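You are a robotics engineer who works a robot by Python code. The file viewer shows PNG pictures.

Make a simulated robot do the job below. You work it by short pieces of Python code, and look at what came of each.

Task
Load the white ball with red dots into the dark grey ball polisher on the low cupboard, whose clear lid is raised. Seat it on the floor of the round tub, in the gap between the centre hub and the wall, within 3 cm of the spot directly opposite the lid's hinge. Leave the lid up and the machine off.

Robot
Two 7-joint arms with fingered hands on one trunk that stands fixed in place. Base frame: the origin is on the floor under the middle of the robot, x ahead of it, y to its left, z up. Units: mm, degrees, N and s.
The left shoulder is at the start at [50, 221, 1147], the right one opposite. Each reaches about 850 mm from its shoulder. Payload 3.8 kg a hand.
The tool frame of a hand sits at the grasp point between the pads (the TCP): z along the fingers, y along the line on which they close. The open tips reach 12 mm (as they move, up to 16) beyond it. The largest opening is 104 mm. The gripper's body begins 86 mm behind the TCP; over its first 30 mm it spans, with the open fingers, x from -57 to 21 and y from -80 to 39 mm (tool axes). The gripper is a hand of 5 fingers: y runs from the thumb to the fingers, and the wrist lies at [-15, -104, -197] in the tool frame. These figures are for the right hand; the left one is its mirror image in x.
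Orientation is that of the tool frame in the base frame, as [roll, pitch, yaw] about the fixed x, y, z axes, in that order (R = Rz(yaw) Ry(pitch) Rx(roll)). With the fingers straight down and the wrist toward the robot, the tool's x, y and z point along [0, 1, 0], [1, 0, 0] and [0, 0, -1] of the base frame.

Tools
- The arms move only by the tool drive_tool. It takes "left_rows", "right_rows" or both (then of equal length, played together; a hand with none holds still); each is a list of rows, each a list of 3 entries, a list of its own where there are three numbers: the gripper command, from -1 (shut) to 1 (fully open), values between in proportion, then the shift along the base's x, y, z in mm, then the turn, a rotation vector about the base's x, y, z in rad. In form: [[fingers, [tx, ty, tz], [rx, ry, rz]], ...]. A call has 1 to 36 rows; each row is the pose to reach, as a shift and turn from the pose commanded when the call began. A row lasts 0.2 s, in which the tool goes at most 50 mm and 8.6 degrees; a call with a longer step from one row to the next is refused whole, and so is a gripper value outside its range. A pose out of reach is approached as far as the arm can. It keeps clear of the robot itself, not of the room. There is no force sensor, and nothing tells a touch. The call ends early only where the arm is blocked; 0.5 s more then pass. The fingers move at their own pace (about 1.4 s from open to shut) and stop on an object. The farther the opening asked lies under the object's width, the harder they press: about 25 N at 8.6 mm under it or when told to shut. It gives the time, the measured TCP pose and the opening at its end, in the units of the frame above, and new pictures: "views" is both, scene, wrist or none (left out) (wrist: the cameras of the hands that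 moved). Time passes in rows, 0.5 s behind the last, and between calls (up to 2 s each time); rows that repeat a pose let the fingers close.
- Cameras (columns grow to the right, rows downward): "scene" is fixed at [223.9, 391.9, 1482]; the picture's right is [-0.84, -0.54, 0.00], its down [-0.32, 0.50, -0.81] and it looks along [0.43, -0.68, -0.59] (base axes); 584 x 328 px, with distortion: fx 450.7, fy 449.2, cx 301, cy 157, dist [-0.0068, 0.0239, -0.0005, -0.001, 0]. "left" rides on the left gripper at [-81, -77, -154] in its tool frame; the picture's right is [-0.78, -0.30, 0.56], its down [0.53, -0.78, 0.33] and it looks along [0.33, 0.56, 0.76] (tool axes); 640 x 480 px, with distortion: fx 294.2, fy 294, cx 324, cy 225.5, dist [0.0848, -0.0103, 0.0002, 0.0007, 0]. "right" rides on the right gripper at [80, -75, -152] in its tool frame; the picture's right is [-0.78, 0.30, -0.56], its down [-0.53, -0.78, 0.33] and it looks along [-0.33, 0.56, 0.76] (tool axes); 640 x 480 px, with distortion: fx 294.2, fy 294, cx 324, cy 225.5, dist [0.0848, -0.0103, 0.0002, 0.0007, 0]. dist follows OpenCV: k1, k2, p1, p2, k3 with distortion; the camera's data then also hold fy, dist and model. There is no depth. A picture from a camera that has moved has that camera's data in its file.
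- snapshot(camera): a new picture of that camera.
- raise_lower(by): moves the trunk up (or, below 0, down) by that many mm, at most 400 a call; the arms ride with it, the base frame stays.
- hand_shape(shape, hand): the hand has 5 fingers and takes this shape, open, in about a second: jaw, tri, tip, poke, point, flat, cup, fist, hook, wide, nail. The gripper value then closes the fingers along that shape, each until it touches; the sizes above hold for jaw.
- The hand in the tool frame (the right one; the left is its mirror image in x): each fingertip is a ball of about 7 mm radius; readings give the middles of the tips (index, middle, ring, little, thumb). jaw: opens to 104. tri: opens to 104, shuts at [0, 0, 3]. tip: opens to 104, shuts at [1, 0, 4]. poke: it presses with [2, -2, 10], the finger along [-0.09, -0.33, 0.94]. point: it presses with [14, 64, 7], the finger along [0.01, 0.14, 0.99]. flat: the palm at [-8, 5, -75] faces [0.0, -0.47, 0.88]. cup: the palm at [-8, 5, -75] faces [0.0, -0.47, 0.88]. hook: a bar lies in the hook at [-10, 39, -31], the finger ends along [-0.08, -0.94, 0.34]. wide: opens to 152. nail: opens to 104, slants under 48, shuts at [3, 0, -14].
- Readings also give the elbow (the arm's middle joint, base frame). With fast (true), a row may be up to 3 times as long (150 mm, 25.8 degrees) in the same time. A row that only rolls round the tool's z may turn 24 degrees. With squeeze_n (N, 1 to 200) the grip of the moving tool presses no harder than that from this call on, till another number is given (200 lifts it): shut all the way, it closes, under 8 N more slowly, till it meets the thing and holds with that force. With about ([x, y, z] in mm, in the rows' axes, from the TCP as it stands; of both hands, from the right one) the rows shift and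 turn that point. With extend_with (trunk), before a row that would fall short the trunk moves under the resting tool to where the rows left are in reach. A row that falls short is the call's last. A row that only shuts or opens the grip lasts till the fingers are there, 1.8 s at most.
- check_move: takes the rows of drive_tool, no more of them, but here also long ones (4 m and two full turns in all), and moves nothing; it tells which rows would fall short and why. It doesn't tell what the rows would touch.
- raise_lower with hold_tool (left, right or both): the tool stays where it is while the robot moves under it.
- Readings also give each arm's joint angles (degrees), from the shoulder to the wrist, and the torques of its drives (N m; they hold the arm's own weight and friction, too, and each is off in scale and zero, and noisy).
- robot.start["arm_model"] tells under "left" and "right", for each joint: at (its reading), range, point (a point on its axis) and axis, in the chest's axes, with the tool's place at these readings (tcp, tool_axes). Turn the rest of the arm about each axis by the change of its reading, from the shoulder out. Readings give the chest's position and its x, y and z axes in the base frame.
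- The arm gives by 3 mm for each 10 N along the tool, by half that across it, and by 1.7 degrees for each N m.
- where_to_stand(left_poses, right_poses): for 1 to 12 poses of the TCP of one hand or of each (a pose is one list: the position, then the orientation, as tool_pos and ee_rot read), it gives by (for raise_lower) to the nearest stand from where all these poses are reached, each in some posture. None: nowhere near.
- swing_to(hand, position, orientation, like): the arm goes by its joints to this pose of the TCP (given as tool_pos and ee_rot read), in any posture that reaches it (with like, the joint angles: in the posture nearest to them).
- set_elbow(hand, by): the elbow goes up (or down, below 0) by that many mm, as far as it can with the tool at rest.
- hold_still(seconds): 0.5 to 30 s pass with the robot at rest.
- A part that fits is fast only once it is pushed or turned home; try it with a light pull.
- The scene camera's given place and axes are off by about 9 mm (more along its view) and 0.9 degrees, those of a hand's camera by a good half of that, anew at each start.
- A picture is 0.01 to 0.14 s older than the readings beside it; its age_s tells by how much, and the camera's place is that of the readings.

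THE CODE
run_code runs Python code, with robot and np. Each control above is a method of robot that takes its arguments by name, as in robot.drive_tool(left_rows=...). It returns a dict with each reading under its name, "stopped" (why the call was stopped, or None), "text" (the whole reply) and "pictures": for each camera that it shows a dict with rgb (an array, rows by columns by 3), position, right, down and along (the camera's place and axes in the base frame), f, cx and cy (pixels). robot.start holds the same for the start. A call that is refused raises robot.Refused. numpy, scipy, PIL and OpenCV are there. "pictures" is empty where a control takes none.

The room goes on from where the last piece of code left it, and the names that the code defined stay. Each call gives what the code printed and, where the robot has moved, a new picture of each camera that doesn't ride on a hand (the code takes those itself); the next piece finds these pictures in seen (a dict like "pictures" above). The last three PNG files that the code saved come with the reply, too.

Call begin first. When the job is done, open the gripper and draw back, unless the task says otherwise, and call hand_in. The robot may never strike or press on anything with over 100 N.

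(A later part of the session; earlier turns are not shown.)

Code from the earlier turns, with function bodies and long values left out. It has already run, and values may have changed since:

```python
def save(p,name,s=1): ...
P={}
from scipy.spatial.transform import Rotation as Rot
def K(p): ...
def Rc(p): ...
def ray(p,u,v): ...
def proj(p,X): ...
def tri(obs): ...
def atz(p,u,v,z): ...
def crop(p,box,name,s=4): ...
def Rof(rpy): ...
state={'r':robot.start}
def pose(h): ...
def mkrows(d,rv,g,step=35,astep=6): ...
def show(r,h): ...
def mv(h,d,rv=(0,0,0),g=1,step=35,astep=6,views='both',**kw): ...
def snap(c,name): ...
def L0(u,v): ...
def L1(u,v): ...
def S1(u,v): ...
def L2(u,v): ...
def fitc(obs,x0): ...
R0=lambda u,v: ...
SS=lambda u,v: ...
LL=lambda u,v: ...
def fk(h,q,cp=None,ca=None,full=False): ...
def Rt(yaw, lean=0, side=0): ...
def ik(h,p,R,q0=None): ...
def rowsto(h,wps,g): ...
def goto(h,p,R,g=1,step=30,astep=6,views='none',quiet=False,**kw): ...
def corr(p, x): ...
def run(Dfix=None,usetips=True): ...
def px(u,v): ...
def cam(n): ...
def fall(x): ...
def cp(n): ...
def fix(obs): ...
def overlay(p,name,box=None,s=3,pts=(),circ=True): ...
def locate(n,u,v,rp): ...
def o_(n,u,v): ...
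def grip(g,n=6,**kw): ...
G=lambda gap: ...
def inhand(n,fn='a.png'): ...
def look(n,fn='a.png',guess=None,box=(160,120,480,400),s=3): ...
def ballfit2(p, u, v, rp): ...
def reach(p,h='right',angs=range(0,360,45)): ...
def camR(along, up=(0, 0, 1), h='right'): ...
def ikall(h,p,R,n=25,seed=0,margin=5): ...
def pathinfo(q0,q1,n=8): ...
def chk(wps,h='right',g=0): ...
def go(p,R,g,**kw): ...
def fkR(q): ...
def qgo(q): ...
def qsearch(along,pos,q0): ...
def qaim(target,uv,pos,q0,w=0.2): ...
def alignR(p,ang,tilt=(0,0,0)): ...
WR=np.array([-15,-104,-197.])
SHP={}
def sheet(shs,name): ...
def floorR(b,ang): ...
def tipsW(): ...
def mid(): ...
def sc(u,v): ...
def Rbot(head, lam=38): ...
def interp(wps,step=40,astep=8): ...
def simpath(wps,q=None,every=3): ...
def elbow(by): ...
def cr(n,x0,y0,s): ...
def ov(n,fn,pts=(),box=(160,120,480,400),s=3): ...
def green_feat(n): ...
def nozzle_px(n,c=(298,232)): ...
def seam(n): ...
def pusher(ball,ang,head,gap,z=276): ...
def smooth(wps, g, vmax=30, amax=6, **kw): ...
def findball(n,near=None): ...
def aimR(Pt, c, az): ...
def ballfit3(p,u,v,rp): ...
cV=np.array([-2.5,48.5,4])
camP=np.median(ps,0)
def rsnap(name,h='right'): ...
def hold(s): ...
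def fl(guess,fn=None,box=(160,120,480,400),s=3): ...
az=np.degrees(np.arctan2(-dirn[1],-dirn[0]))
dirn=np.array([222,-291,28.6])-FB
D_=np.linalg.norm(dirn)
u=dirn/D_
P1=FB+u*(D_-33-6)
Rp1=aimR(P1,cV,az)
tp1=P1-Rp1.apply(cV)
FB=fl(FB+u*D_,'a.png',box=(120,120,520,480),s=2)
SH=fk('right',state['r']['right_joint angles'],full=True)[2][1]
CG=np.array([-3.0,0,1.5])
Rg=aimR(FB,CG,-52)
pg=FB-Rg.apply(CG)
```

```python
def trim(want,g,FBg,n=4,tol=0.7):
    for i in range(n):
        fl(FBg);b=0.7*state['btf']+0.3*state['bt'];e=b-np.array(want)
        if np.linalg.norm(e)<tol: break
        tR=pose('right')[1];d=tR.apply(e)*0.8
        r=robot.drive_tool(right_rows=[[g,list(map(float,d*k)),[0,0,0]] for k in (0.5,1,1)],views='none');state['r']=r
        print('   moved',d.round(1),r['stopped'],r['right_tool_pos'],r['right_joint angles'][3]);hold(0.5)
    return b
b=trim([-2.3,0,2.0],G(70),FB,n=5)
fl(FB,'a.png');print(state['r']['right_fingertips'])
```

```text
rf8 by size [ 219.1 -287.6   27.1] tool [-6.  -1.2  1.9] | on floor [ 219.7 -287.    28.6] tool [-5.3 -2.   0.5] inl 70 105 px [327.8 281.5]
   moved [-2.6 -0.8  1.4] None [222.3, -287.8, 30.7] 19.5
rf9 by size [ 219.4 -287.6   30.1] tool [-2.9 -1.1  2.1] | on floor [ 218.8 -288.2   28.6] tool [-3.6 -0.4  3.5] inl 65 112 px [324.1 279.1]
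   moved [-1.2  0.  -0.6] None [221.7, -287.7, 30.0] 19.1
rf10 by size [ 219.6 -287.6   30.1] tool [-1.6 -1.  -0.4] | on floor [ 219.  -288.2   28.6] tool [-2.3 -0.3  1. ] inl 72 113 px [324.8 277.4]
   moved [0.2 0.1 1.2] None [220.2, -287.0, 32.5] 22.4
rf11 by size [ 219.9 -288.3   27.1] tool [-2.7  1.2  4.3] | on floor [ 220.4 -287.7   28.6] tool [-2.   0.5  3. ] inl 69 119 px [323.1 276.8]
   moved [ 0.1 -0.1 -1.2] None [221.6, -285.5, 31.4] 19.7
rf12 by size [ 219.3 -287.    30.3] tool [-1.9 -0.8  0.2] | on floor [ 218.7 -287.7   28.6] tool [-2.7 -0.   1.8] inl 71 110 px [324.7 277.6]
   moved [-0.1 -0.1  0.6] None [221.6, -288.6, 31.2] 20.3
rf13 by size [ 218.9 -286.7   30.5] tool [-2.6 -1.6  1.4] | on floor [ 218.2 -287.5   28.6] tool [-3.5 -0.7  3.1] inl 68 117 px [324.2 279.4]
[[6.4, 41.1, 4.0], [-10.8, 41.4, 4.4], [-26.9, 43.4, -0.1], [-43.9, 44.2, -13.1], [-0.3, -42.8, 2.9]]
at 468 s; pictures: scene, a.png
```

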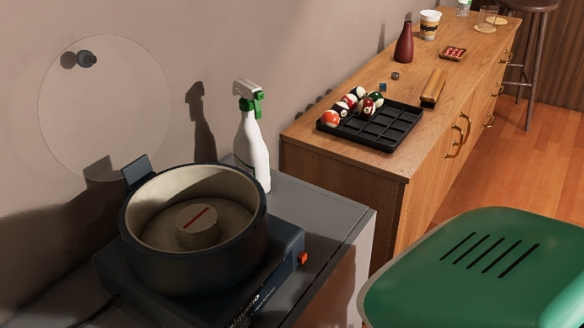

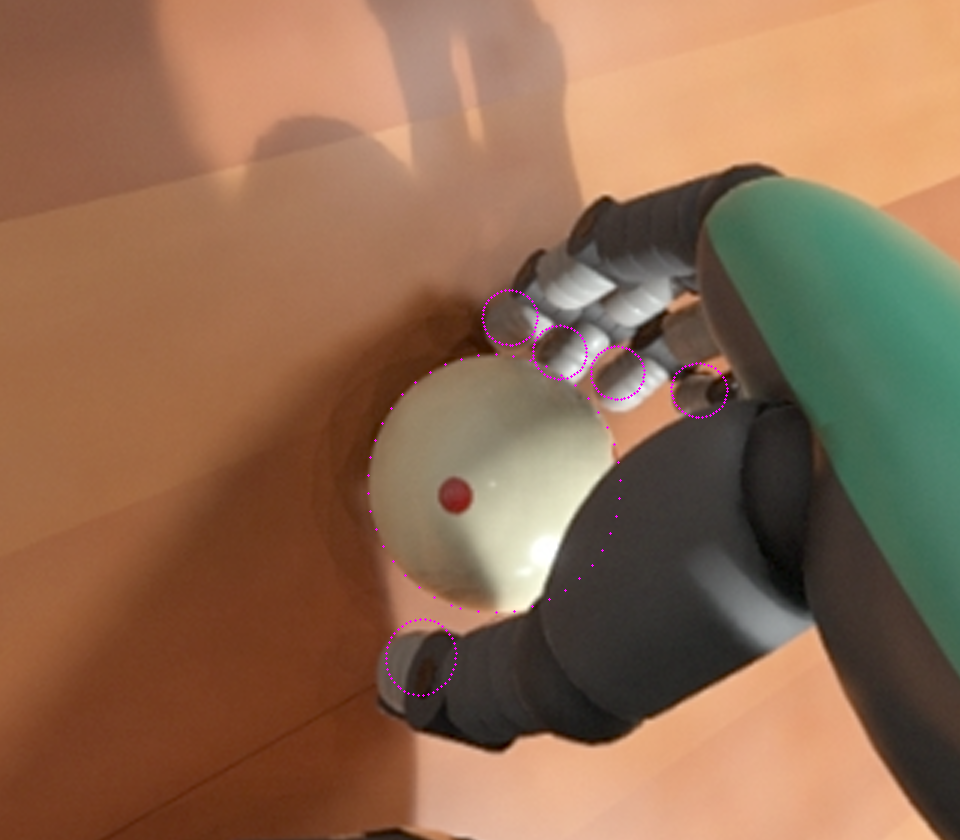

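```python
d=pose('right')[1].apply([-0.7,-0.5,1.0])
r=robot.drive_tool(right_rows=[[G(70),list(map(float,d*k)),[0,0,0]] for k in (0.5,1,1)],views='none');state['r']=r;hold(0.5);fl(FB)
grip(G(61),2,squeeze_n=7.5);fl(FB,'a.png')
grip(G(55),2);fl(FB,'b.png')
grip(G(51.5),2);fl(FB,'c.png')
```

```text
rf14 by size [ 220.6 -287.9   30.2] tool [-2.1 -0.3  1.4] | on floor [ 220.  -288.5   28.6] tool [-2.9  0.4  2.9] inl 70 113 px [324.2 277.4]
None [221.3, -288.0, 30.6] 61.3 [[5.7, 36.9, 3.9], [-10.3, 36.4, 4.4], [-26.4, 38.0, 0.2], [-43.2, 39.8, -12.0], [-0.6, -37.7, 3.2]]
rf15 by size [ 221.2 -287.    33.1] tool [-1.1 -1.6 -1.2] | on floor [ 219.7 -288.9   28.6] tool [-3.3  0.5  2.9] inl 62 106 px [324.7 277.7]
None [221.3, -288.0, 30.6] 55.6 [[5.6, 34.1, 3.4], [-10.9, 35.6, 3.5], [-27.5, 34.8, 0.0], [-41.9, 37.5, -12.6], [0.3, -35.6, 3.4]]
rf16 by size [ 217.2 -287.7   30.9] tool [-4.6 -2.6  1.7] | on floor [ 216.4 -288.7   28.6] tool [-5.8 -1.5  3.8] inl 59 93 px [325.8 282.2]
None [221.3, -288.0, 30.6] 48.3 [[6.7, 31.0, 4.1], [-10.6, 31.7, 4.8], [-27.4, 32.8, -0.2], [-43.3, 34.0, -12.7], [-0.6, -32.8, 2.8]]
rf17 by size [ 222.6 -282.2   49.2] tool [  2.2 -10.1 -15.4] | on floor [ 214.9 -291.2   28.6] tool [-8.5 -0.6  3.5] inl 11 18 px [329.4 282.7]
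at 473 s; pictures: scene, a.png, b.png, c.png
```

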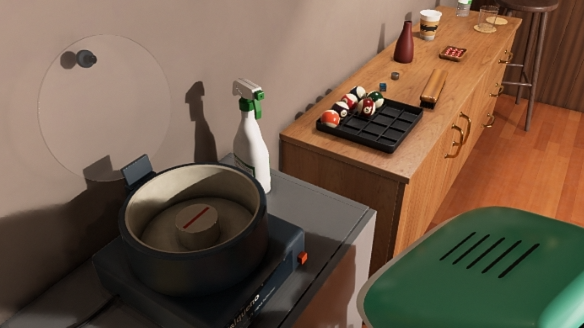

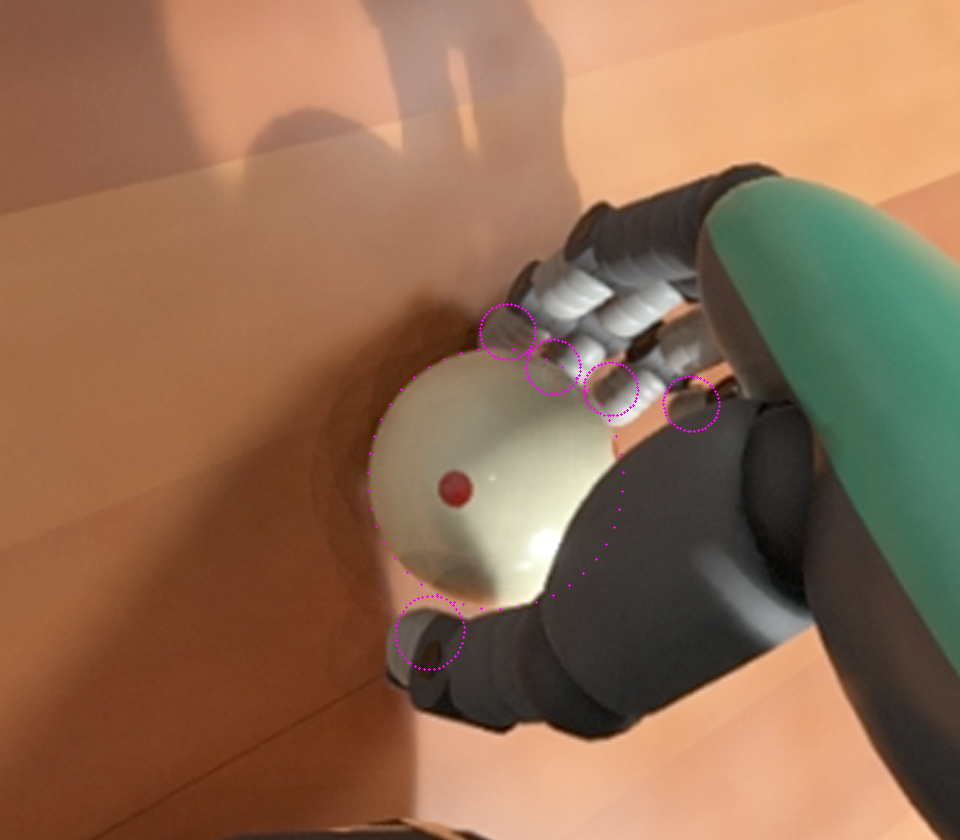

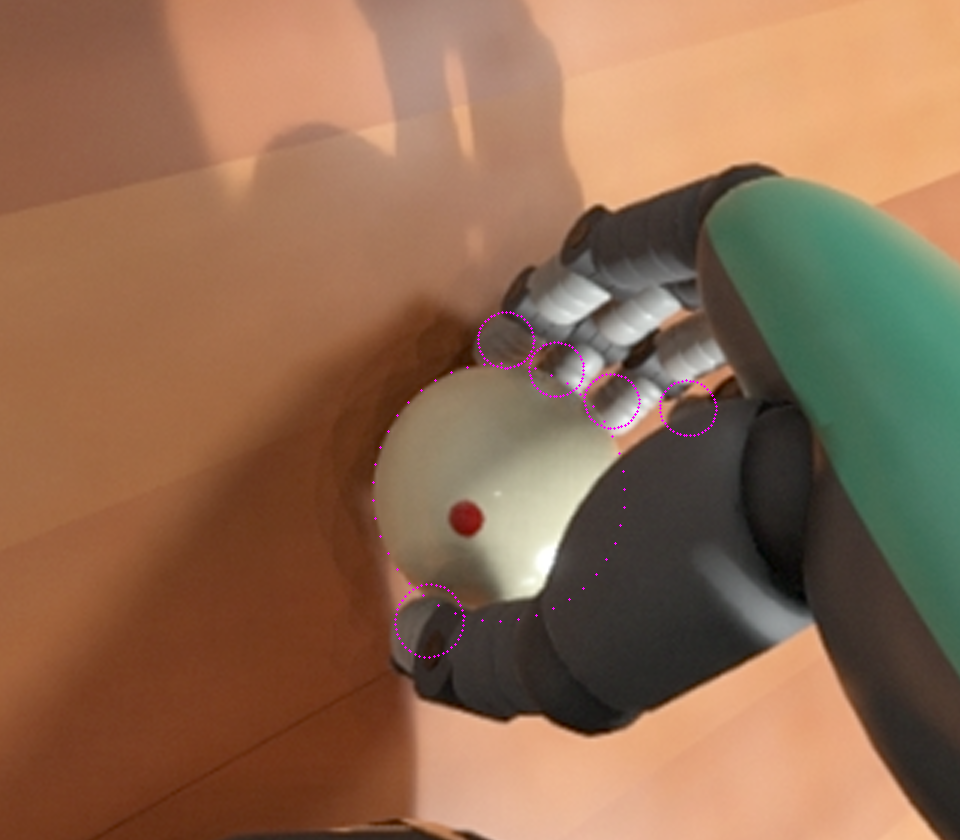

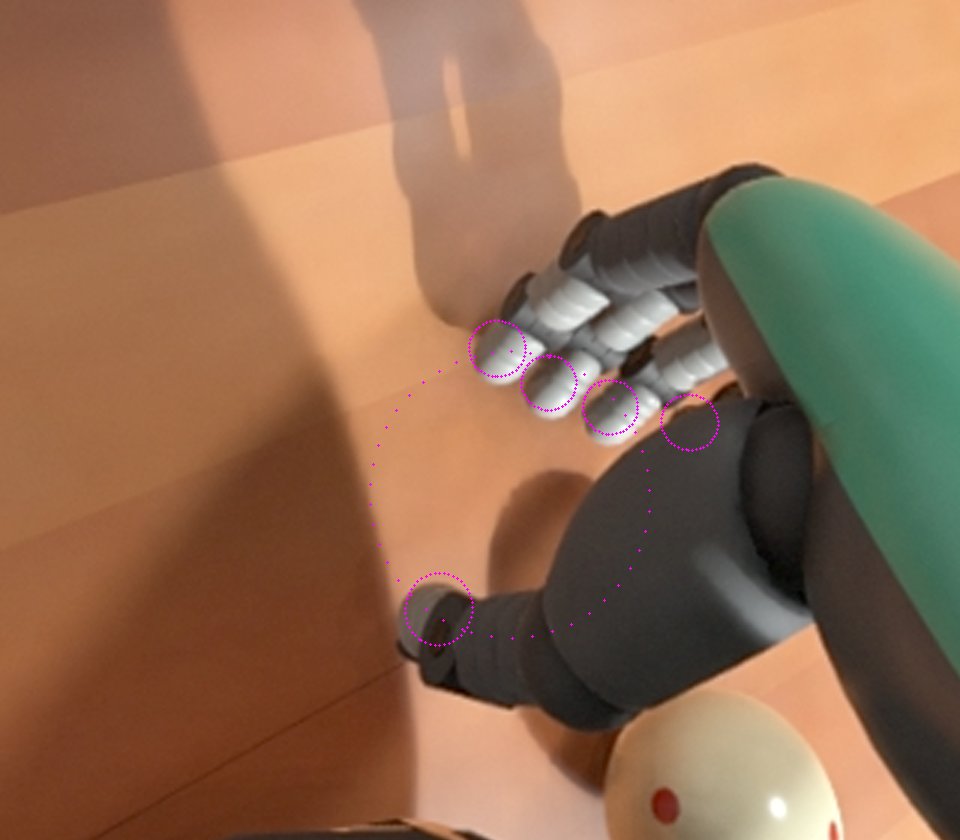

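```python
hold(2);rsnap('rg0');print(findball('rg0'));save(P['rg0'],'a.png',1.5);save(P['rf17'],'b.png',1.5)
```

```text
[(array([ -45. , -632. ,   28.6]), array([622.3, 371.1]), np.float64(0.54))]
at 477 s; pictures: scene, a.png, b.png
```

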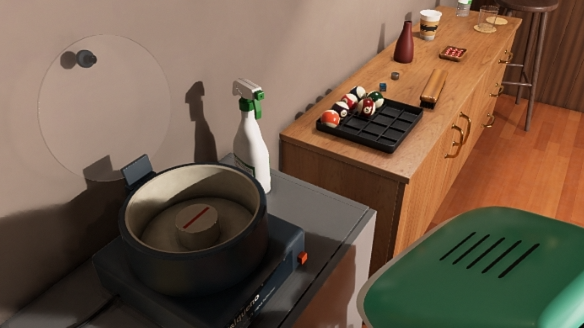

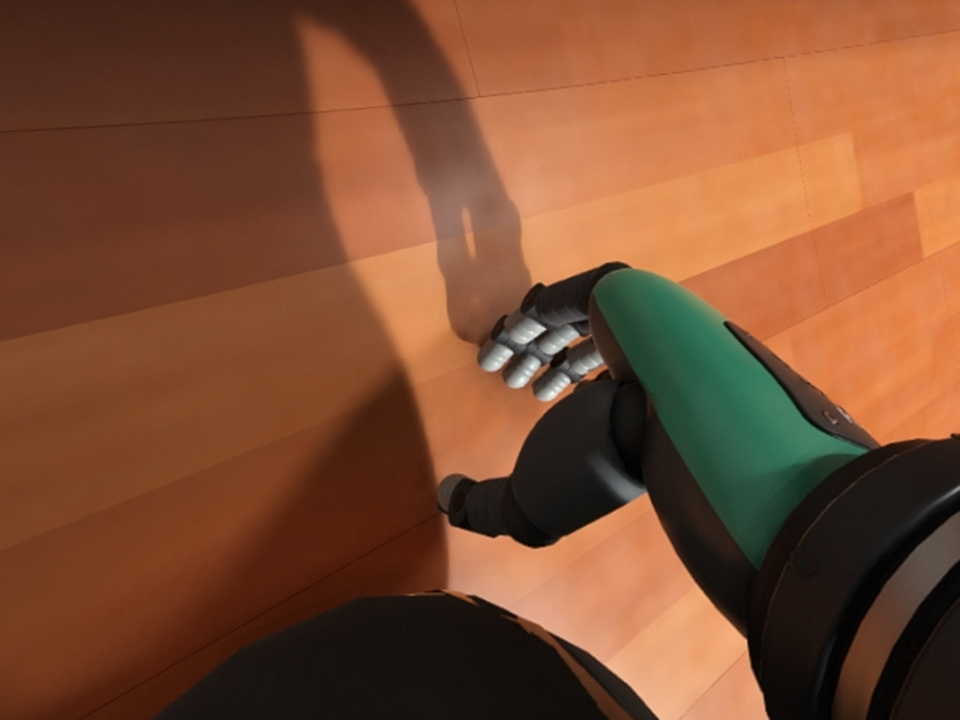

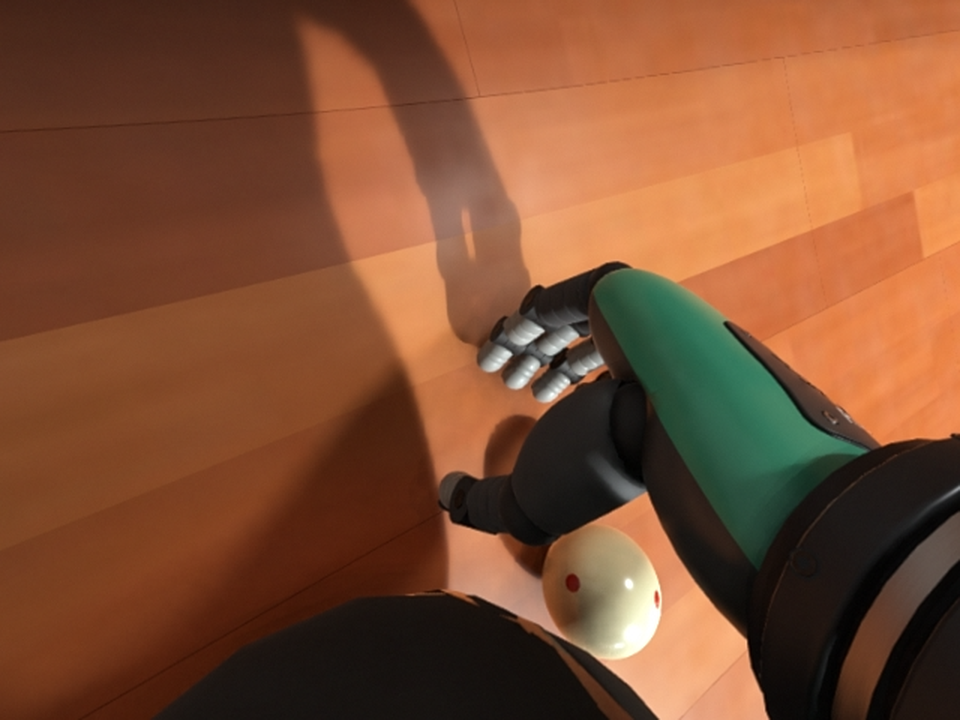

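```python
print(atz(*o_('rf17',603,592),28.6))
tp,tR=pose('right')
smooth([(tp+[10,-15,40],tR),([240,-420,160],aimR([240,-420,160],CG,-70))],G(76),vmax=22)
rsnap('rg1');print(findball('rg1'));save(P['rg1'],'a.png',1.5)
```

```text
[ 108.45464125 -322.3198182    28.6       ]
479.6 None [238.8, -419.9, 159.8] [-169.2, 2.4, 20.4] gap 76.1 q [-5.8, 27.2, -7.1, 78.3, -14.4, -40.6, 102.6] elbow [19.2, -350.4, 640.1] chest [118.7, -0.6, 890.5]
[(array([-233.3, -943.3,   28.6]), array([565.8, 282.6]), np.float64(0.43))]
at 480 s; pictures: scene, a.png
```

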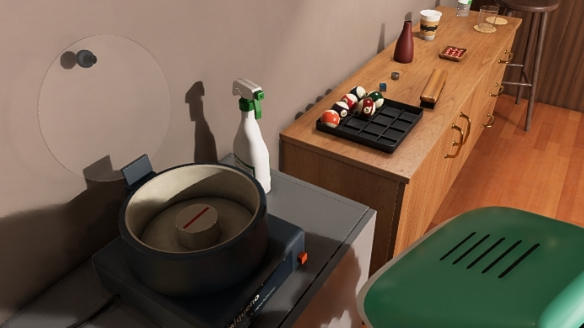

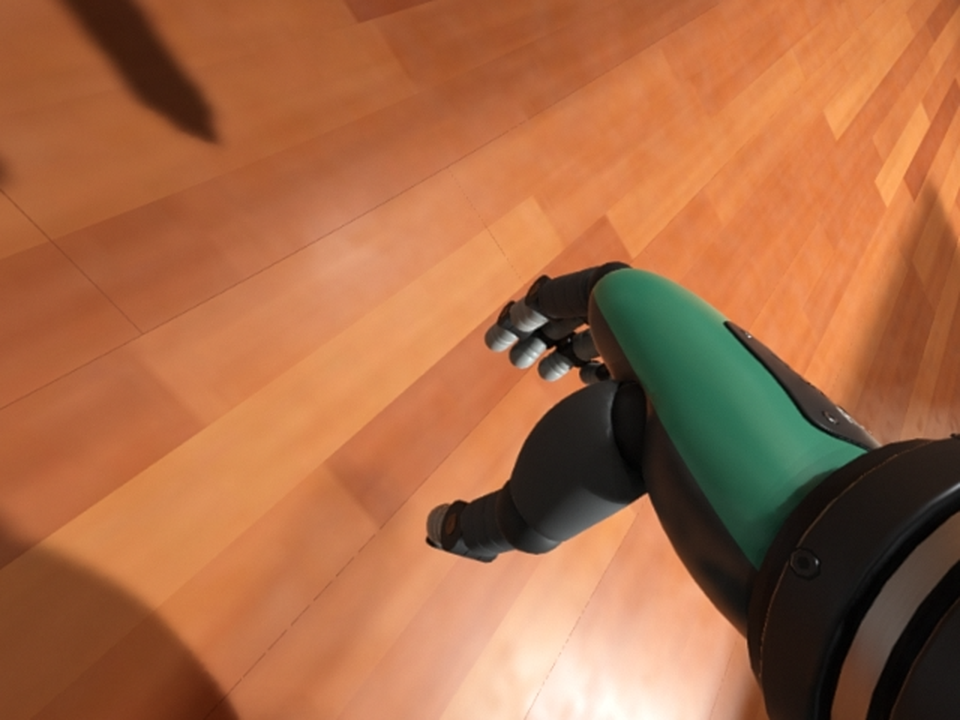

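```python
tg=[40,-500,230];R_=aimR(tg,CG,-20);print('cam',tg+R_.apply(camP),'wrist',tg+R_.apply(WR))
smooth([([180,-480,210],aimR([180,-480,210],CG,-45)),(tg,R_)],G(76),vmax=26)
rsnap('rg2');print(findball('rg2'));save(P['rg2'],'a.png',1.5)
```

```text
cam [  73.61693844 -353.63876207  343.78576221] wrist [  75.09200604 -414.33543003  433.17512782]
483.0 None [40.0, -499.0, 230.2] [-143.9, 26.9, 88.7] gap 76.1 q [-27.8, 55.2, -21.8, 89.2, -15.3, -40.3, 72.0] elbow [17.9, -455.7, 755.1] chest [118.0, 0.3, 891.0]
[]
at 483 s; pictures: scene, a.png
```

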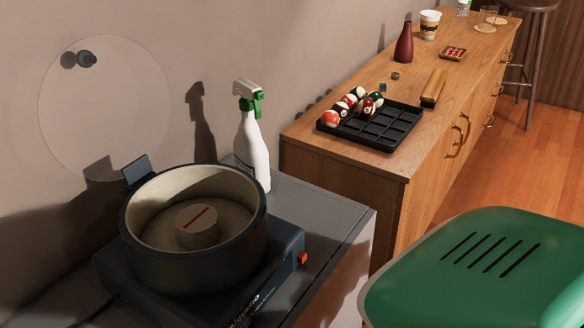

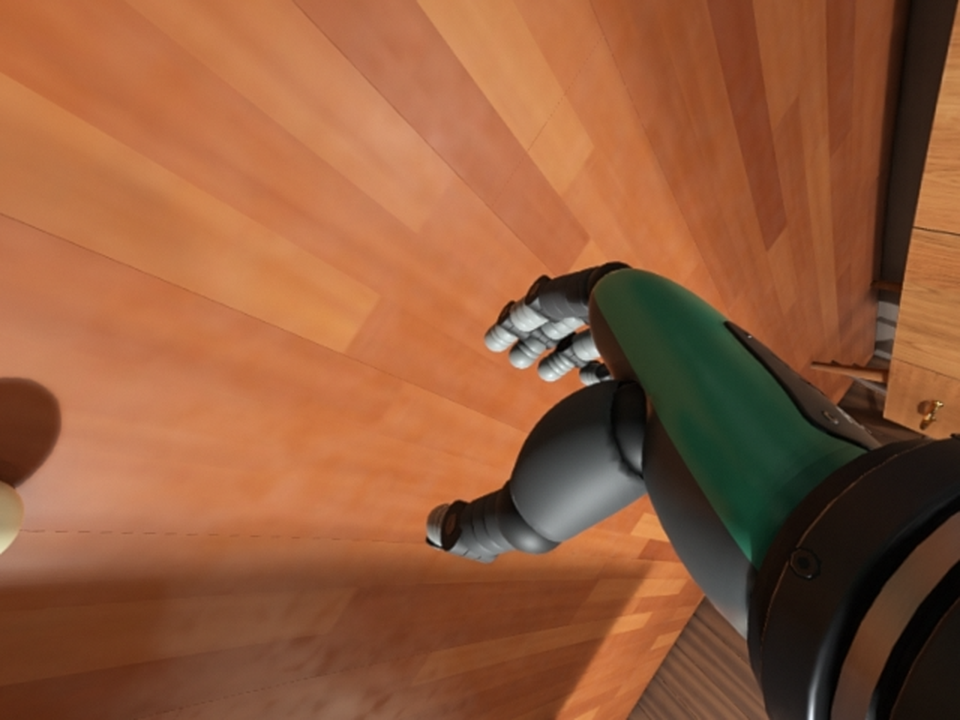

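```python
g0=atz(*o_('rg2',-15,525),28.6);print(g0)
tg=g0+[10,-30,130];R_=aimR(tg,CG,-70);print('cam',tg+R_.apply(camP),'wrist',tg+R_.apply(WR))
smooth([(tg,R_)],G(76),vmax=22)
rsnap('rg3');print(findball('rg3'));save(P['rg3'],'a.png',1.5)
```

```text
[-188.57166656 -416.35436404   28.6       ]
cam [ -46.58266999 -357.62633541  259.62055197] wrist [ -90.29114219 -385.48801329  354.43624885]
486.2 None [-178.8, -446.4, 159.2] [-151.4, 32.4, 36.3] gap 76.1 q [-19.3, 23.6, -13.5, 46.1, -24.0, -24.5, 101.7] elbow [-34.2, -329.6, 674.9] chest [117.8, 0.3, 891.3]
[(array([-192.4, -400.6,   28.6]), array([183., 247.]), np.float64(0.72))]
at 486 s; pictures: scene, a.png
```

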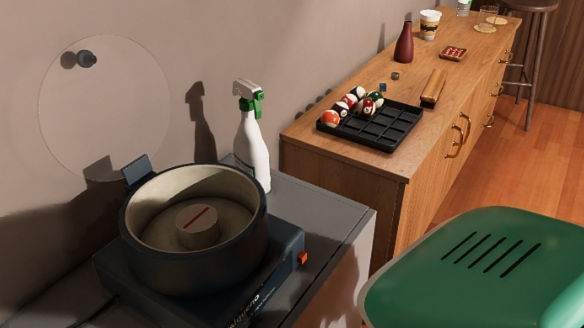

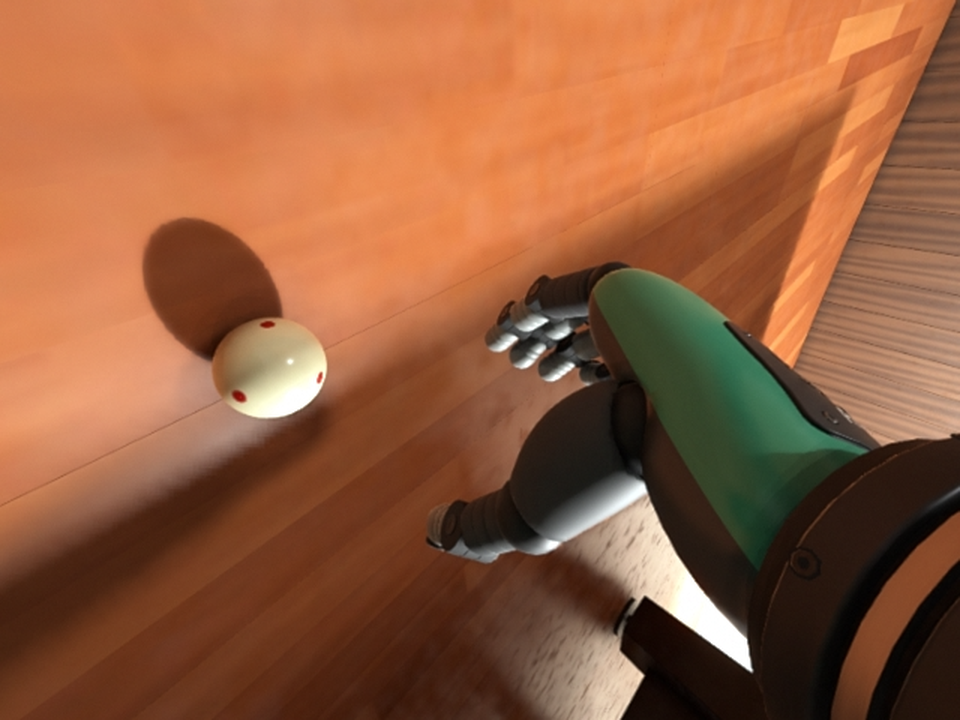

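```python
FB=fl([-190,-400,28.6]);BALL2=FB.copy()
def Razr(az,tilt,roll):
    # tool y axis at azimuth az, dipping by tilt; roll about tool y (positive: little-finger side lower)
    return Rot.from_euler('z',az,degrees=True)*Rot.from_euler('y',tilt,degrees=True)*Rot.from_euler('x',roll,degrees=True)*Rof([180,0,90])
TJ=SHP['jaw'][0][1]
b=np.array([225,-292,28.6])
for tilt in [16,20,24]:
  for roll in [0,4,8]:
    C=np.array([-8,27,-6.]);R=Razr(-52,tilt,roll);p=b-R.apply(C)
    print(tilt,roll,'tips z',(p+R.apply(TJ))[:4,2].round(1),'thumb shut z',(p+R.apply([0,-5,3]))[2].round(1),'wrist',(p+R.apply(WR)).round(),np.linalg.norm(p+R.apply(WR)-SH).round(1))
```

```text
rf18 by size [-187.4 -399.4   32.1] tool [ 84.6   8.4 104.3] | on floor [-189.6 -400.2   28.6] tool [ 84.6   9.8 108.3] inl 112 122 px [181.5 244.8]
16 0 tips z [11.   9.7 13.9 32.6] thumb shut z 28.8 wrist [ 174. -239.  248.] 621.6
16 4 tips z [12.   9.6 12.5 30.2] thumb shut z 29.3 wrist [ 164. -247.  247.] 622.6
16 8 tips z [13.   9.5 11.2 27.8] thumb shut z 29.9 wrist [ 153. -254.  246.] 624.7
20 0 tips z [ 9.1  7.8 11.9 30.3] thumb shut z 31.1 wrist [ 184. -251.  253.] 617.9
20 4 tips z [10.1  7.7 10.6 27.9] thumb shut z 31.6 wrist [ 173. -259.  252.] 618.8
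20 8 tips z [11.1  7.6  9.3 25.5] thumb shut z 32.2 wrist [ 162. -266.  250.] 620.9
24 0 tips z [ 7.4  6.  10.  27.9] thumb shut z 33.4 wrist [ 194. -263.  256.] 615.8
24 4 tips z [ 8.3  5.8  8.7 25.7] thumb shut z 33.9 wrist [ 183. -271.  255.] 616.6
24 8 tips z [ 9.3  5.7  7.4 23.3] thumb shut z 34.5 wrist [ 172. -279.  254.] 618.6
at 486 s; pictures: none, as the robot has not moved
```

```python
b=np.array([238,-305,28.6]);C=np.array([-8,27,-6.]);Rs_=Razr(-52,24,6);ps_=b-Rs_.apply(C);print(ps_,ps_+Rs_.apply(WR),ps_+Rs_.apply(camP))
smooth([([0,-490,220],aimR([0,-490,220],CG,-50)),([240,-400,150],Razr(-52,18,4))],1,vmax=30)
smooth([(ps_+[8,-10,35],Rs_)],1,vmax=20)
smooth([(ps_+[0,0,6],Rs_)],1,vmax=8);hold(0.5)
def rep():
    r=state['r'];print('tcp',r['right_tool_pos'],'tipz',tipsW()[:,2].round(1),'tips',np.round(r['right_fingertips']).astype(int).tolist(),'T',r['right_joint torques'],'q4',r['right_joint angles'][3])
def step(d,g,n=2,**kw):
    r=robot.drive_tool(right_rows=[[g,list(map(float,np.array(d)*(i+1)/n)),[0,0,0]] for i in range(n)],views='none',**kw);state['r']=r
    if r['stopped']: print('STOPPED',r['stopped'])
    return r
rep()
for i in range(6):
    if tipsW()[:3,2].min()<7.2: break
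    step([0,0,-1.5],1);rep()
rsnap('rg4');save(P['rg4'],'a.png',1.5)
```

```text
[ 228.29319054 -278.63418562   34.89457563] [ 190.48607684 -287.92098326  254.74538309] [ 275.61761739 -236.61133769  212.35834397]
491.1 None [238.6, -398.8, 150.1] [-161.8, -3.8, 36.7] gap 98.6 q [-5.5, 35.3, -14.3, 74.9, -2.2, -24.1, 90.5] elbow [32.3, -384.2, 654.2] chest [118.5, -0.1, 888.7]
493.3 None [234.9, -289.2, 69.5] [-155.8, -5.3, 35.3] gap 98.7 q [9.8, 17.1, -17.9, 50.2, -9.7, -17.1, 88.0] elbow [79.6, -299.0, 595.8] chest [118.6, -0.0, 888.7]
495.2 None [229.7, -278.2, 40.4] [-156.1, -5.5, 35.8] gap 101.5 q [18.5, 9.1, -9.2, 30.4, -23.4, -7.0, 89.4] elbow [121.1, -262.8, 583.4] chest [118.5, -0.0, 888.7]
tcp [229.6, -278.0, 40.3] tipz [14.7 11.7 12.6 30.  63.4] tips [[6, 59, 3], [-10, 59, 4], [-28, 60, 1], [-43, 57, -18], [0, -60, 1]] T [-0.71, 2.88, 0.28, 0.83, -0.08, 0.1, -0.01] q4 30.4
tcp [230.7, -278.5, 38.6] tipz [13.  10.  10.9 28.3 61.6] tips [[6, 59, 3], [-10, 59, 4], [-28, 60, 1], [-43, 57, -18], [0, -60, 2]] T [-0.75, 2.29, 0.49, 0.7, -0.18, 0.1, -0.01] q4 28.5
tcp [230.7, -279.0, 37.5] tipz [12.   9.   9.9 27.3 61.4] tips [[6, 59, 3], [-10, 59, 4], [-28, 60, 1], [-43, 57, -18], [1, -60, 0]] T [-0.96, 2.51, 0.72, 1.25, -0.24, 0.07, -0.04] q4 26.8
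tcp [229.0, -280.5, 36.3] tipz [11.1  8.5  9.  26.5 59.9] tips [[6, 59, 3], [-10, 58, 4], [-28, 60, 1], [-43, 57, -18], [1, -60, 0]] T [-1.37, 2.08, 0.82, 0.43, -0.21, -0.25, 0.01] q4 25.5
tcp [229.4, -280.5, 35.9] tipz [10.7  8.5  8.6 26.1 59.5] tips [[6, 59, 3], [-11, 58, 4], [-28, 60, 1], [-43, 57, -18], [1, -60, 0]] T [-0.56, 3.03, 0.55, 0.38, -0.03, -0.14, 0.02] q4 24.9
tcp [232.1, -281.2, 34.5] tipz [ 9.8  8.   8.1 25.4 57.5] tips [[6, 59, 3], [-11, 56, 4], [-29, 59, 1], [-43, 57, -18], [1, -60, 0]] T [-1.49, 2.09, 0.74, -0.05, -0.16, -0.37, -0.02] q4 21.3
tcp [231.8, -283.0, 34.4] tipz [10.3  9.1  9.3 26.  56.8] tips [[6, 59, 3], [-11, 55, 4], [-28, 60, 0], [-43, 57, -18], [1, -60, 0]] T [-1.85, 1.86, 0.9, -0.99, -0.2, -0.88, -0.02] q4 19.4
at 500 s; pictures: scene, a.png
```

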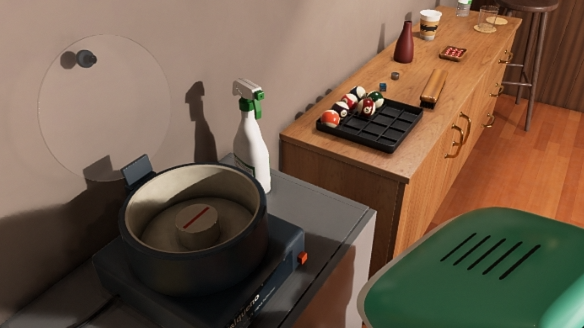

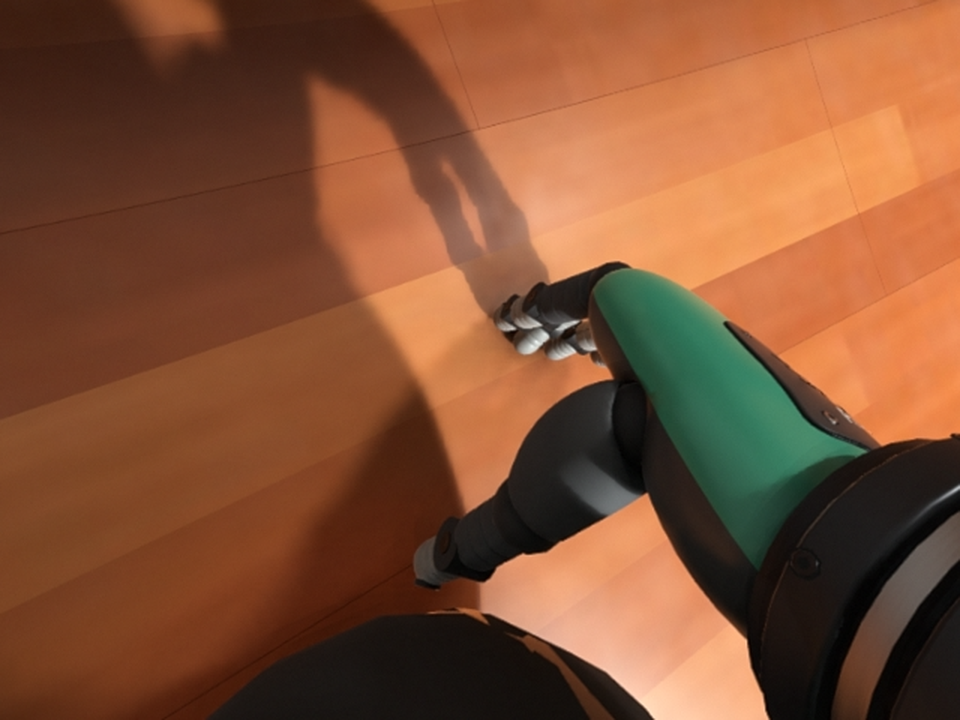

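```python
for g in [0.7,0.3,-0.2,-0.6,-1]:
    step([0,0,0],g,2,squeeze_n=2);print(g,state['r']['t'],state['r']['right_finger_gap']);rep()
rsnap('rg5');save(P['rg5'],'a.png',1.5)
```

```text
0.7 503.6 90.7
tcp [232.3, -281.6, 32.6] tipz [10.4  8.4  8.9 22.9 49. ] tips [[6, 49, 4], [-11, 52, 3], [-28, 52, 1], [-43, 51, -16], [0, -52, 4]] T [-1.01, 0.95, -0.16, -1.16, -0.11, -0.09, 0.07] q4 16.5
0.3 507.1 68.1
tcp [231.0, -278.6, 31.8] tipz [12.8  9.8 12.  21.  47. ] tips [[6, 40, 4], [-11, 41, 5], [-27, 42, 0], [-43, 45, -13], [0, -42, 2]] T [0.66, 2.65, 0.33, 0.82, -0.1, 0.15, 0.03] q4 14.4
-0.2 508.6 41.9
tcp [230.9, -278.6, 31.8] tipz [17.9 15.1 17.3 26.  41.4] tips [[7, 29, 3], [-11, 28, 5], [-27, 30, 0], [-44, 31, -12], [0, -29, 2]] T [0.56, 2.84, 0.4, 0.82, -0.1, 0.14, 0.01] q4 14.4
-0.6 510.3 21.3
tcp [230.9, -278.6, 31.8] tipz [21.8 20.4 21.  30.3 36.7] tips [[6, 17, 4], [-11, 17, 4], [-26, 18, 1], [-42, 21, -12], [0, -18, 3]] T [0.46, 2.85, 0.31, 0.87, -0.1, 0.13, 0.04] q4 14.4
-1 511.9 0.3
tcp [230.9, -278.6, 31.8] tipz [26.6 26.2 27.6 36.1 31.4] tips [[6, 4, 5], [-11, 2, 4], [-27, 3, 0], [-42, 6, -12], [0, -7, 4]] T [0.51, 2.62, 0.5, 0.88, -0.13, 0.16, 0.01] q4 14.4
at 512 s; pictures: scene, a.png
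```

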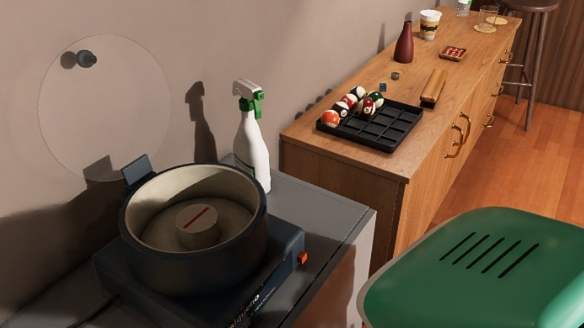

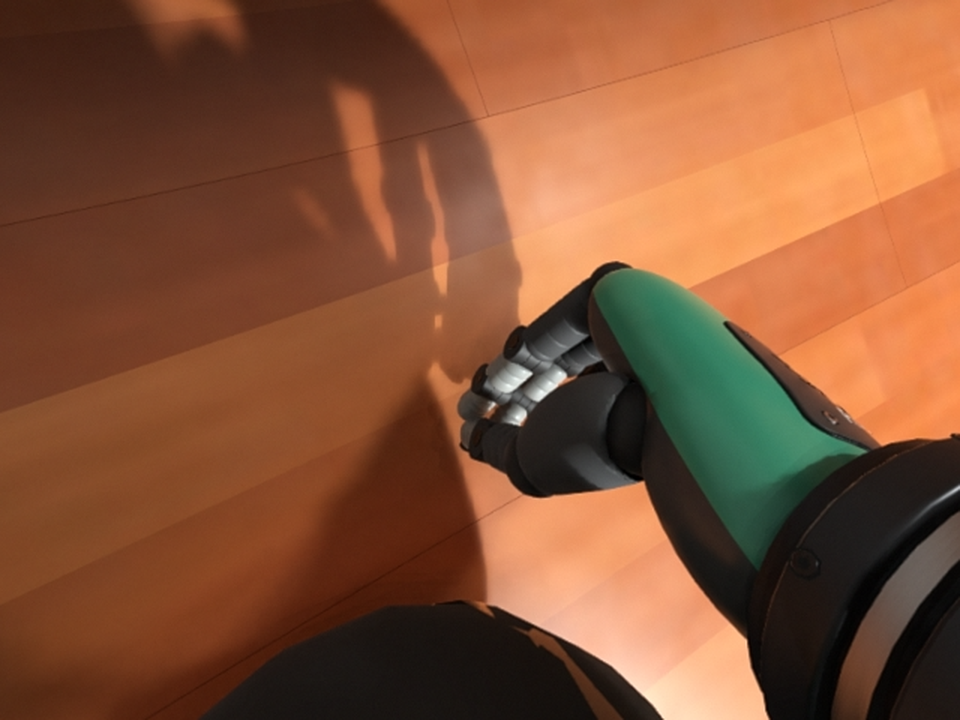

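```python
tp,tR=pose('right')
smooth([(tp+[15,-25,50],tR),([270,-400,150],tR)],0,vmax=22,squeeze_n=10)
r=robot.hand_shape(shape='cup',hand='right');state['r']=r
CUP={}
for g in [-0.5,-0.7,-0.85,-1]:
    step([0,0,0],g,3);hold(0.5);CUP[g]=np.array(state['r']['right_fingertips']);print(g,CUP[g].tolist(),np.linalg.norm(CUP[g]-WR,axis=1).round())
# index joints from a picture in the three-finger shape
def inT(n,u,v,x):
    tp,tR=P[n]['tool'];o,d=ray(cp(n),u,v);o=tR.inv().apply(o-tp);d=tR.inv().apply(d);return (o+d*(x-o[0])/d[0]).round(1)
for x in [15,18,21]:
    print(x,'gap65 PIP',inT('r49',354.7,191.3,x),'DIP',inT('r49',333.7,209.3,x),'| gap40 PIP',inT('r50',160+568/3,120+243/3,x),'DIP',inT('r50',160+505/3,120+305/3,x),'| gap18 PIP',inT('r51',160+562/3,120+268/3,x))
```

```text
514.7 None [270.6, -399.9, 150.9] [-155.8, -5.6, 35.6] gap 51.0 q [6.4, 47.1, -32.9, 71.3, 15.6, -21.7, 93.3] elbow [89.6, -422.8, 667.2] chest [119.6, -0.6, 889.0]
-0.5 [[15.5, 71.9, -4.5], [-9.2, 80.3, 1.1], [-34.5, 72.3, -4.9], [-58.4, 53.8, -19.7], [53.2, 40.7, -35.7]] [263. 271. 261. 241. 227.]
-0.7 [[14.8, 65.4, -3.0], [-9.3, 73.7, 4.2], [-34.3, 64.9, -1.5], [-57.6, 48.3, -17.7], [54.1, 40.4, -33.4]] [259. 268. 259. 239. 229.]
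-0.85 [[14.4, 61.4, -1.2], [-8.5, 66.6, 5.6], [-33.2, 61.1, 0.0], [-55.6, 45.5, -17.4], [54.0, 41.1, -34.8]] [258. 265. 258. 237. 228.]
-1 [[7.8, 15.3, -4.1], [-10.6, 16.1, 2.6], [-26.5, 12.6, -2.8], [-45.9, 7.1, -18.7], [50.2, 42.4, -36.1]] [228. 233. 227. 212. 227.]
15 gap65 PIP [ 15.   49.1 -32.2] DIP [ 15.   43.5 -10.9] | gap40 PIP [ 15.   41.1 -30.1] DIP [ 15.   31.9 -10.4] | gap18 PIP [ 15.   33.1 -31.4]
18 gap65 PIP [ 18.   43.5 -37.8] DIP [ 18.   38.1 -17.3] | gap40 PIP [ 18.   35.8 -35.8] DIP [ 18.   27.  -16.9] | gap18 PIP [ 18.   28.1 -37. ]
21 gap65 PIP [ 21.   37.8 -43.3] DIP [ 21.   32.7 -23.7] | gap40 PIP [ 21.   30.5 -41.4] DIP [ 21.   22.1 -23.4] | gap18 PIP [ 21.   23.1 -42.6]
at 523 s; pictures: scene
```

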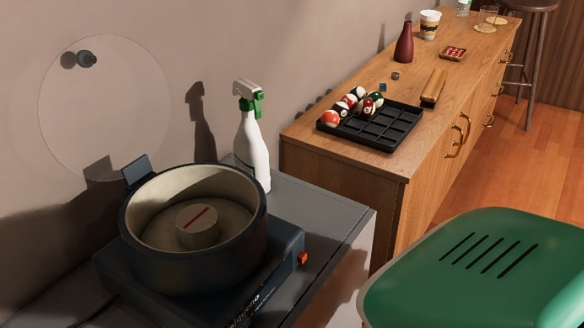

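```python
for g in [-0.6,-0.9,-0.6,-0.95,-0.6,-0.975,-0.6,-0.99]:
    step([0,0,0],g,3);hold(1.5);CUP[g]=np.array(state['r']['right_fingertips']);print(g,CUP[g].round().tolist(),np.linalg.norm(CUP[g]-WR,axis=1).round())
```

```text
-0.6 [[15.0, 69.0, -4.0], [-9.0, 76.0, 3.0], [-34.0, 69.0, -3.0], [-58.0, 51.0, -19.0], [54.0, 40.0, -35.0]] [260. 269. 261. 240. 227.]
-0.9 [[14.0, 59.0, 0.0], [-10.0, 66.0, 6.0], [-33.0, 60.0, 1.0], [-55.0, 43.0, -16.0], [53.0, 40.0, -35.0]] [257. 265. 257. 237. 227.]
-0.6 [[15.0, 69.0, -4.0], [-10.0, 77.0, 3.0], [-34.0, 68.0, -3.0], [-57.0, 52.0, -18.0], [53.0, 40.0, -35.0]] [261. 270. 260. 241. 227.]
-0.95 [[14.0, 57.0, -0.0], [-10.0, 64.0, 7.0], [-33.0, 57.0, 1.0], [-55.0, 42.0, -16.0], [53.0, 40.0, -35.0]] [256. 264. 256. 236. 227.]
-0.6 [[15.0, 69.0, -4.0], [-8.0, 76.0, 3.0], [-34.0, 69.0, -3.0], [-58.0, 51.0, -19.0], [53.0, 40.0, -35.0]] [261. 269. 261. 240. 227.]
-0.975 [[8.0, 12.0, -6.0], [-11.0, 14.0, 2.0], [-28.0, 10.0, -3.0], [-45.0, 5.0, -20.0], [47.0, 45.0, -37.0]] [225. 231. 225. 210. 227.]
-0.6 [[16.0, 68.0, -4.0], [-11.0, 77.0, 2.0], [-34.0, 69.0, -2.0], [-58.0, 52.0, -20.0], [54.0, 41.0, -35.0]] [261. 269. 262. 240. 228.]
-0.99 [[8.0, 10.0, -5.0], [-11.0, 13.0, 1.0], [-26.0, 10.0, -6.0], [-46.0, 7.0, -19.0], [46.0, 46.0, -37.0]] [225. 230. 223. 212. 227.]
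at 547 s; pictures: scene
```

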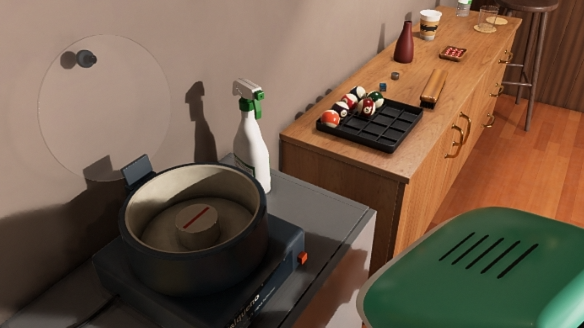

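```python
r=robot.hand_shape(shape='tri',hand='right');state['r']=r
smooth([([350,-440,260],Rbot(-70,20)),([450,-455,340],Rbot(-47))],G(66),vmax=30,squeeze_n=200)
smooth([([685,-460,365],Rbot(-50)),([735,-465,600],Rbot(-50))],G(66),vmax=36)
smooth([([735,-462,850],Rbot(-42)),([695,-450,1082],Rbot(-31))],G(66),vmax=36)
smooth([([675,-330,1115],Rbot(-22)),([700,-240,1125],Rbot(-22))],G(66),vmax=25)
rsnap('rb0');crop(P['rb0'],(205,240,305,340),'a.png',9)
snap('scene','scene18');crop(P['scene18'],(220,65,280,135),'b.png',12)
print(atz(*o_('h11',446.5,263.5),1059.3))
```

```text
554.7 None [448.4, -456.8, 337.7] [-179.7, 38.0, 133.3] gap 67.5 q [-12.7, 61.1, -5.7, 97.5, -70.4, -8.6, 75.6] elbow [77.0, -473.5, 745.5] chest [119.6, -0.2, 889.0]
558.5 None [735.4, -463.8, 602.6] [179.5, 38.2, 129.7] gap 67.6 q [137.5, 69.1, -128.6, 85.4, 69.1, -19.2, -17.0] elbow [281.2, -486.0, 887.0] chest [118.8, 0.0, 888.2]
562.4 None [695.3, -451.1, 1079.3] [-179.9, 37.7, 149.2] gap 67.6 q [161.0, 45.1, -79.0, 37.1, 97.7, -89.7, -74.0] elbow [325.9, -404.7, 1015.6] chest [120.9, 0.5, 884.9]
565.2 None [699.2, -239.0, 1127.1] [-179.9, 38.2, 157.9] gap 67.6 q [159.5, 31.4, -70.9, 48.2, 95.6, -89.6, -55.7] elbow [354.6, -349.4, 1036.5] chest [120.8, 0.5, 885.4]
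[ 722.44301795 -234.21504031 1059.3       ]
at 565 s; pictures: scene, a.png, b.png
```

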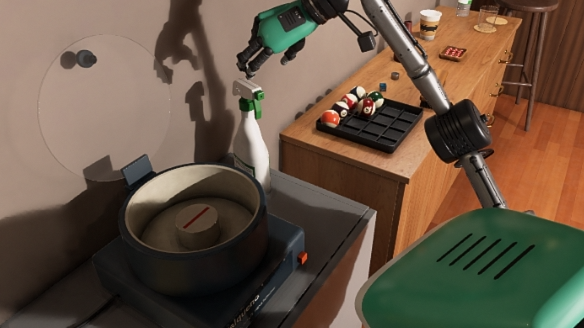

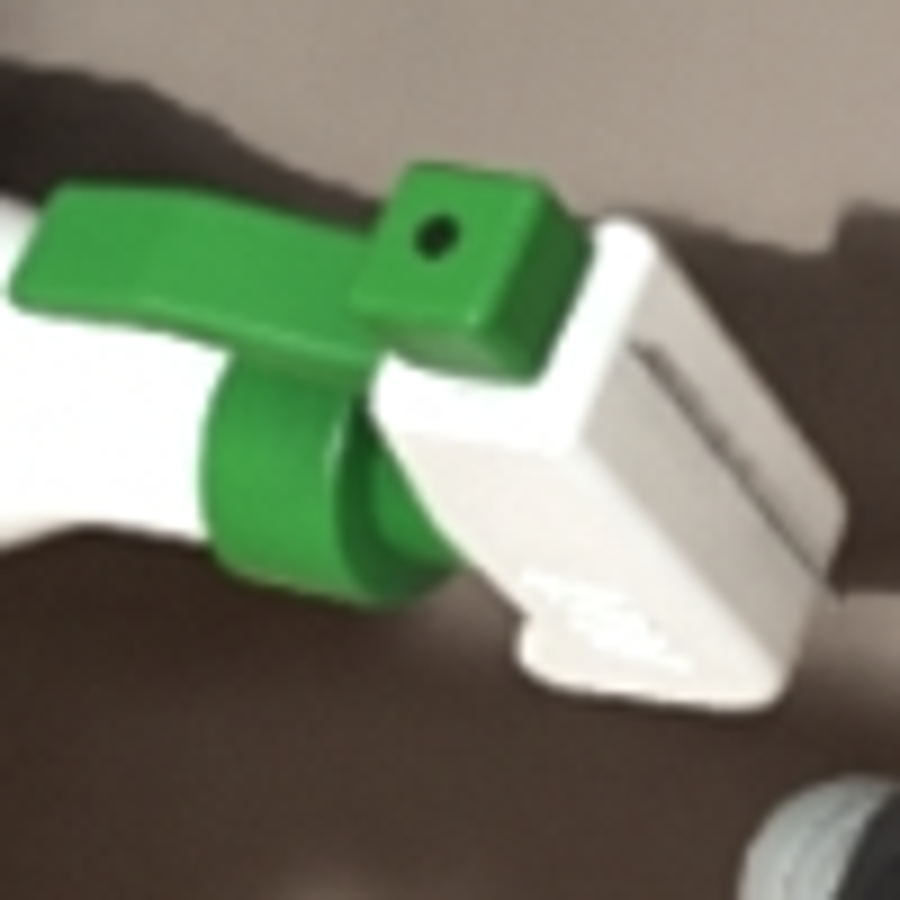

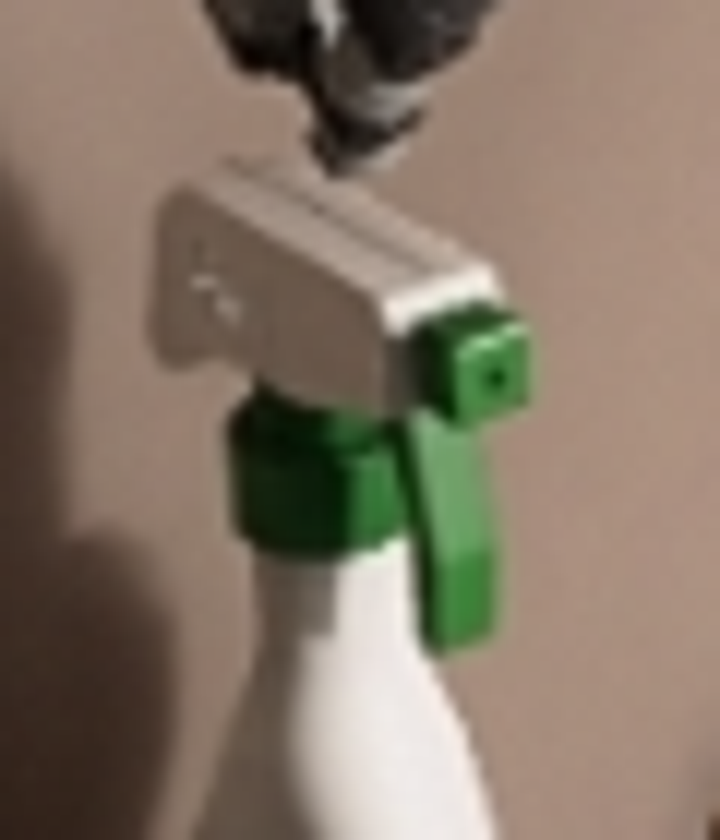

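```python
Bq=cr('rb0',205,240,9);E=cr('scene18',220,65,12)
nz,e1=tri([Bq(435,236),E(497,374),o_('h11',446.5,263.5)]);sr,e2=tri([Bq(842,597),E(222,160)]);sf,e3=tri([Bq(640,348),E(435,272)])
print(nz,e1,sr,e2,sf,e3)
hdg=np.degrees(np.arctan2(*(sr-nz)[[1,0]]));print(hdg)
hd=np.array([np.cos(np.radians(hdg)),np.sin(np.radians(hdg)),0])
BP2=nz+53*hd;BP2[2]=1057.5;Rb2=Rbot(hdg);print(BP2)
smooth([(BP2-Rb2.apply([0,0,55]),Rb2),(BP2-Rb2.apply([0,0,20]),Rb2)],G(66),vmax=14)
smooth([(BP2,Rb2)],G(60),vmax=8)
grip(G(40),2);rsnap('rb1');ov('rb1','a.png',[(nz,2)])
```

```text
[ 712.53623685 -238.63657216 1061.51921637] [1.4, 2.2, 3.2] [ 790.12717853 -265.88000604 1067.84113883] [1.8, 1.8] [ 729.26494558 -245.30858765 1071.67203471] [1.5, 1.5]
-19.346998803115664
[ 762.54330133 -256.19486086 1057.5       ]
567.4 None [751.4, -251.3, 1072.1] [-180.0, 38.0, 160.7] gap 67.6 q [151.6, 31.6, -70.6, 44.7, 96.4, -83.9, -64.0] elbow [372.9, -348.6, 1012.4] chest [119.4, -0.1, 888.9]
568.8 None [763.7, -257.0, 1058.6] [-179.9, 38.0, 160.8] gap 59.6 q [149.9, 31.5, -70.4, 43.9, 96.1, -82.6, -65.5] elbow [379.4, -349.9, 1009.5] chest [119.3, -0.0, 888.9]
None [763.7, -257.1, 1058.6] 37.5 [[9.4, 23.5, 4.0], [-9.7, 23.9, 3.3], [-25.1, -7.5, -56.3], [-35.5, -8.0, -63.4], [0.2, -22.9, 2.4]]
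at 570 s; pictures: scene, a.png
```

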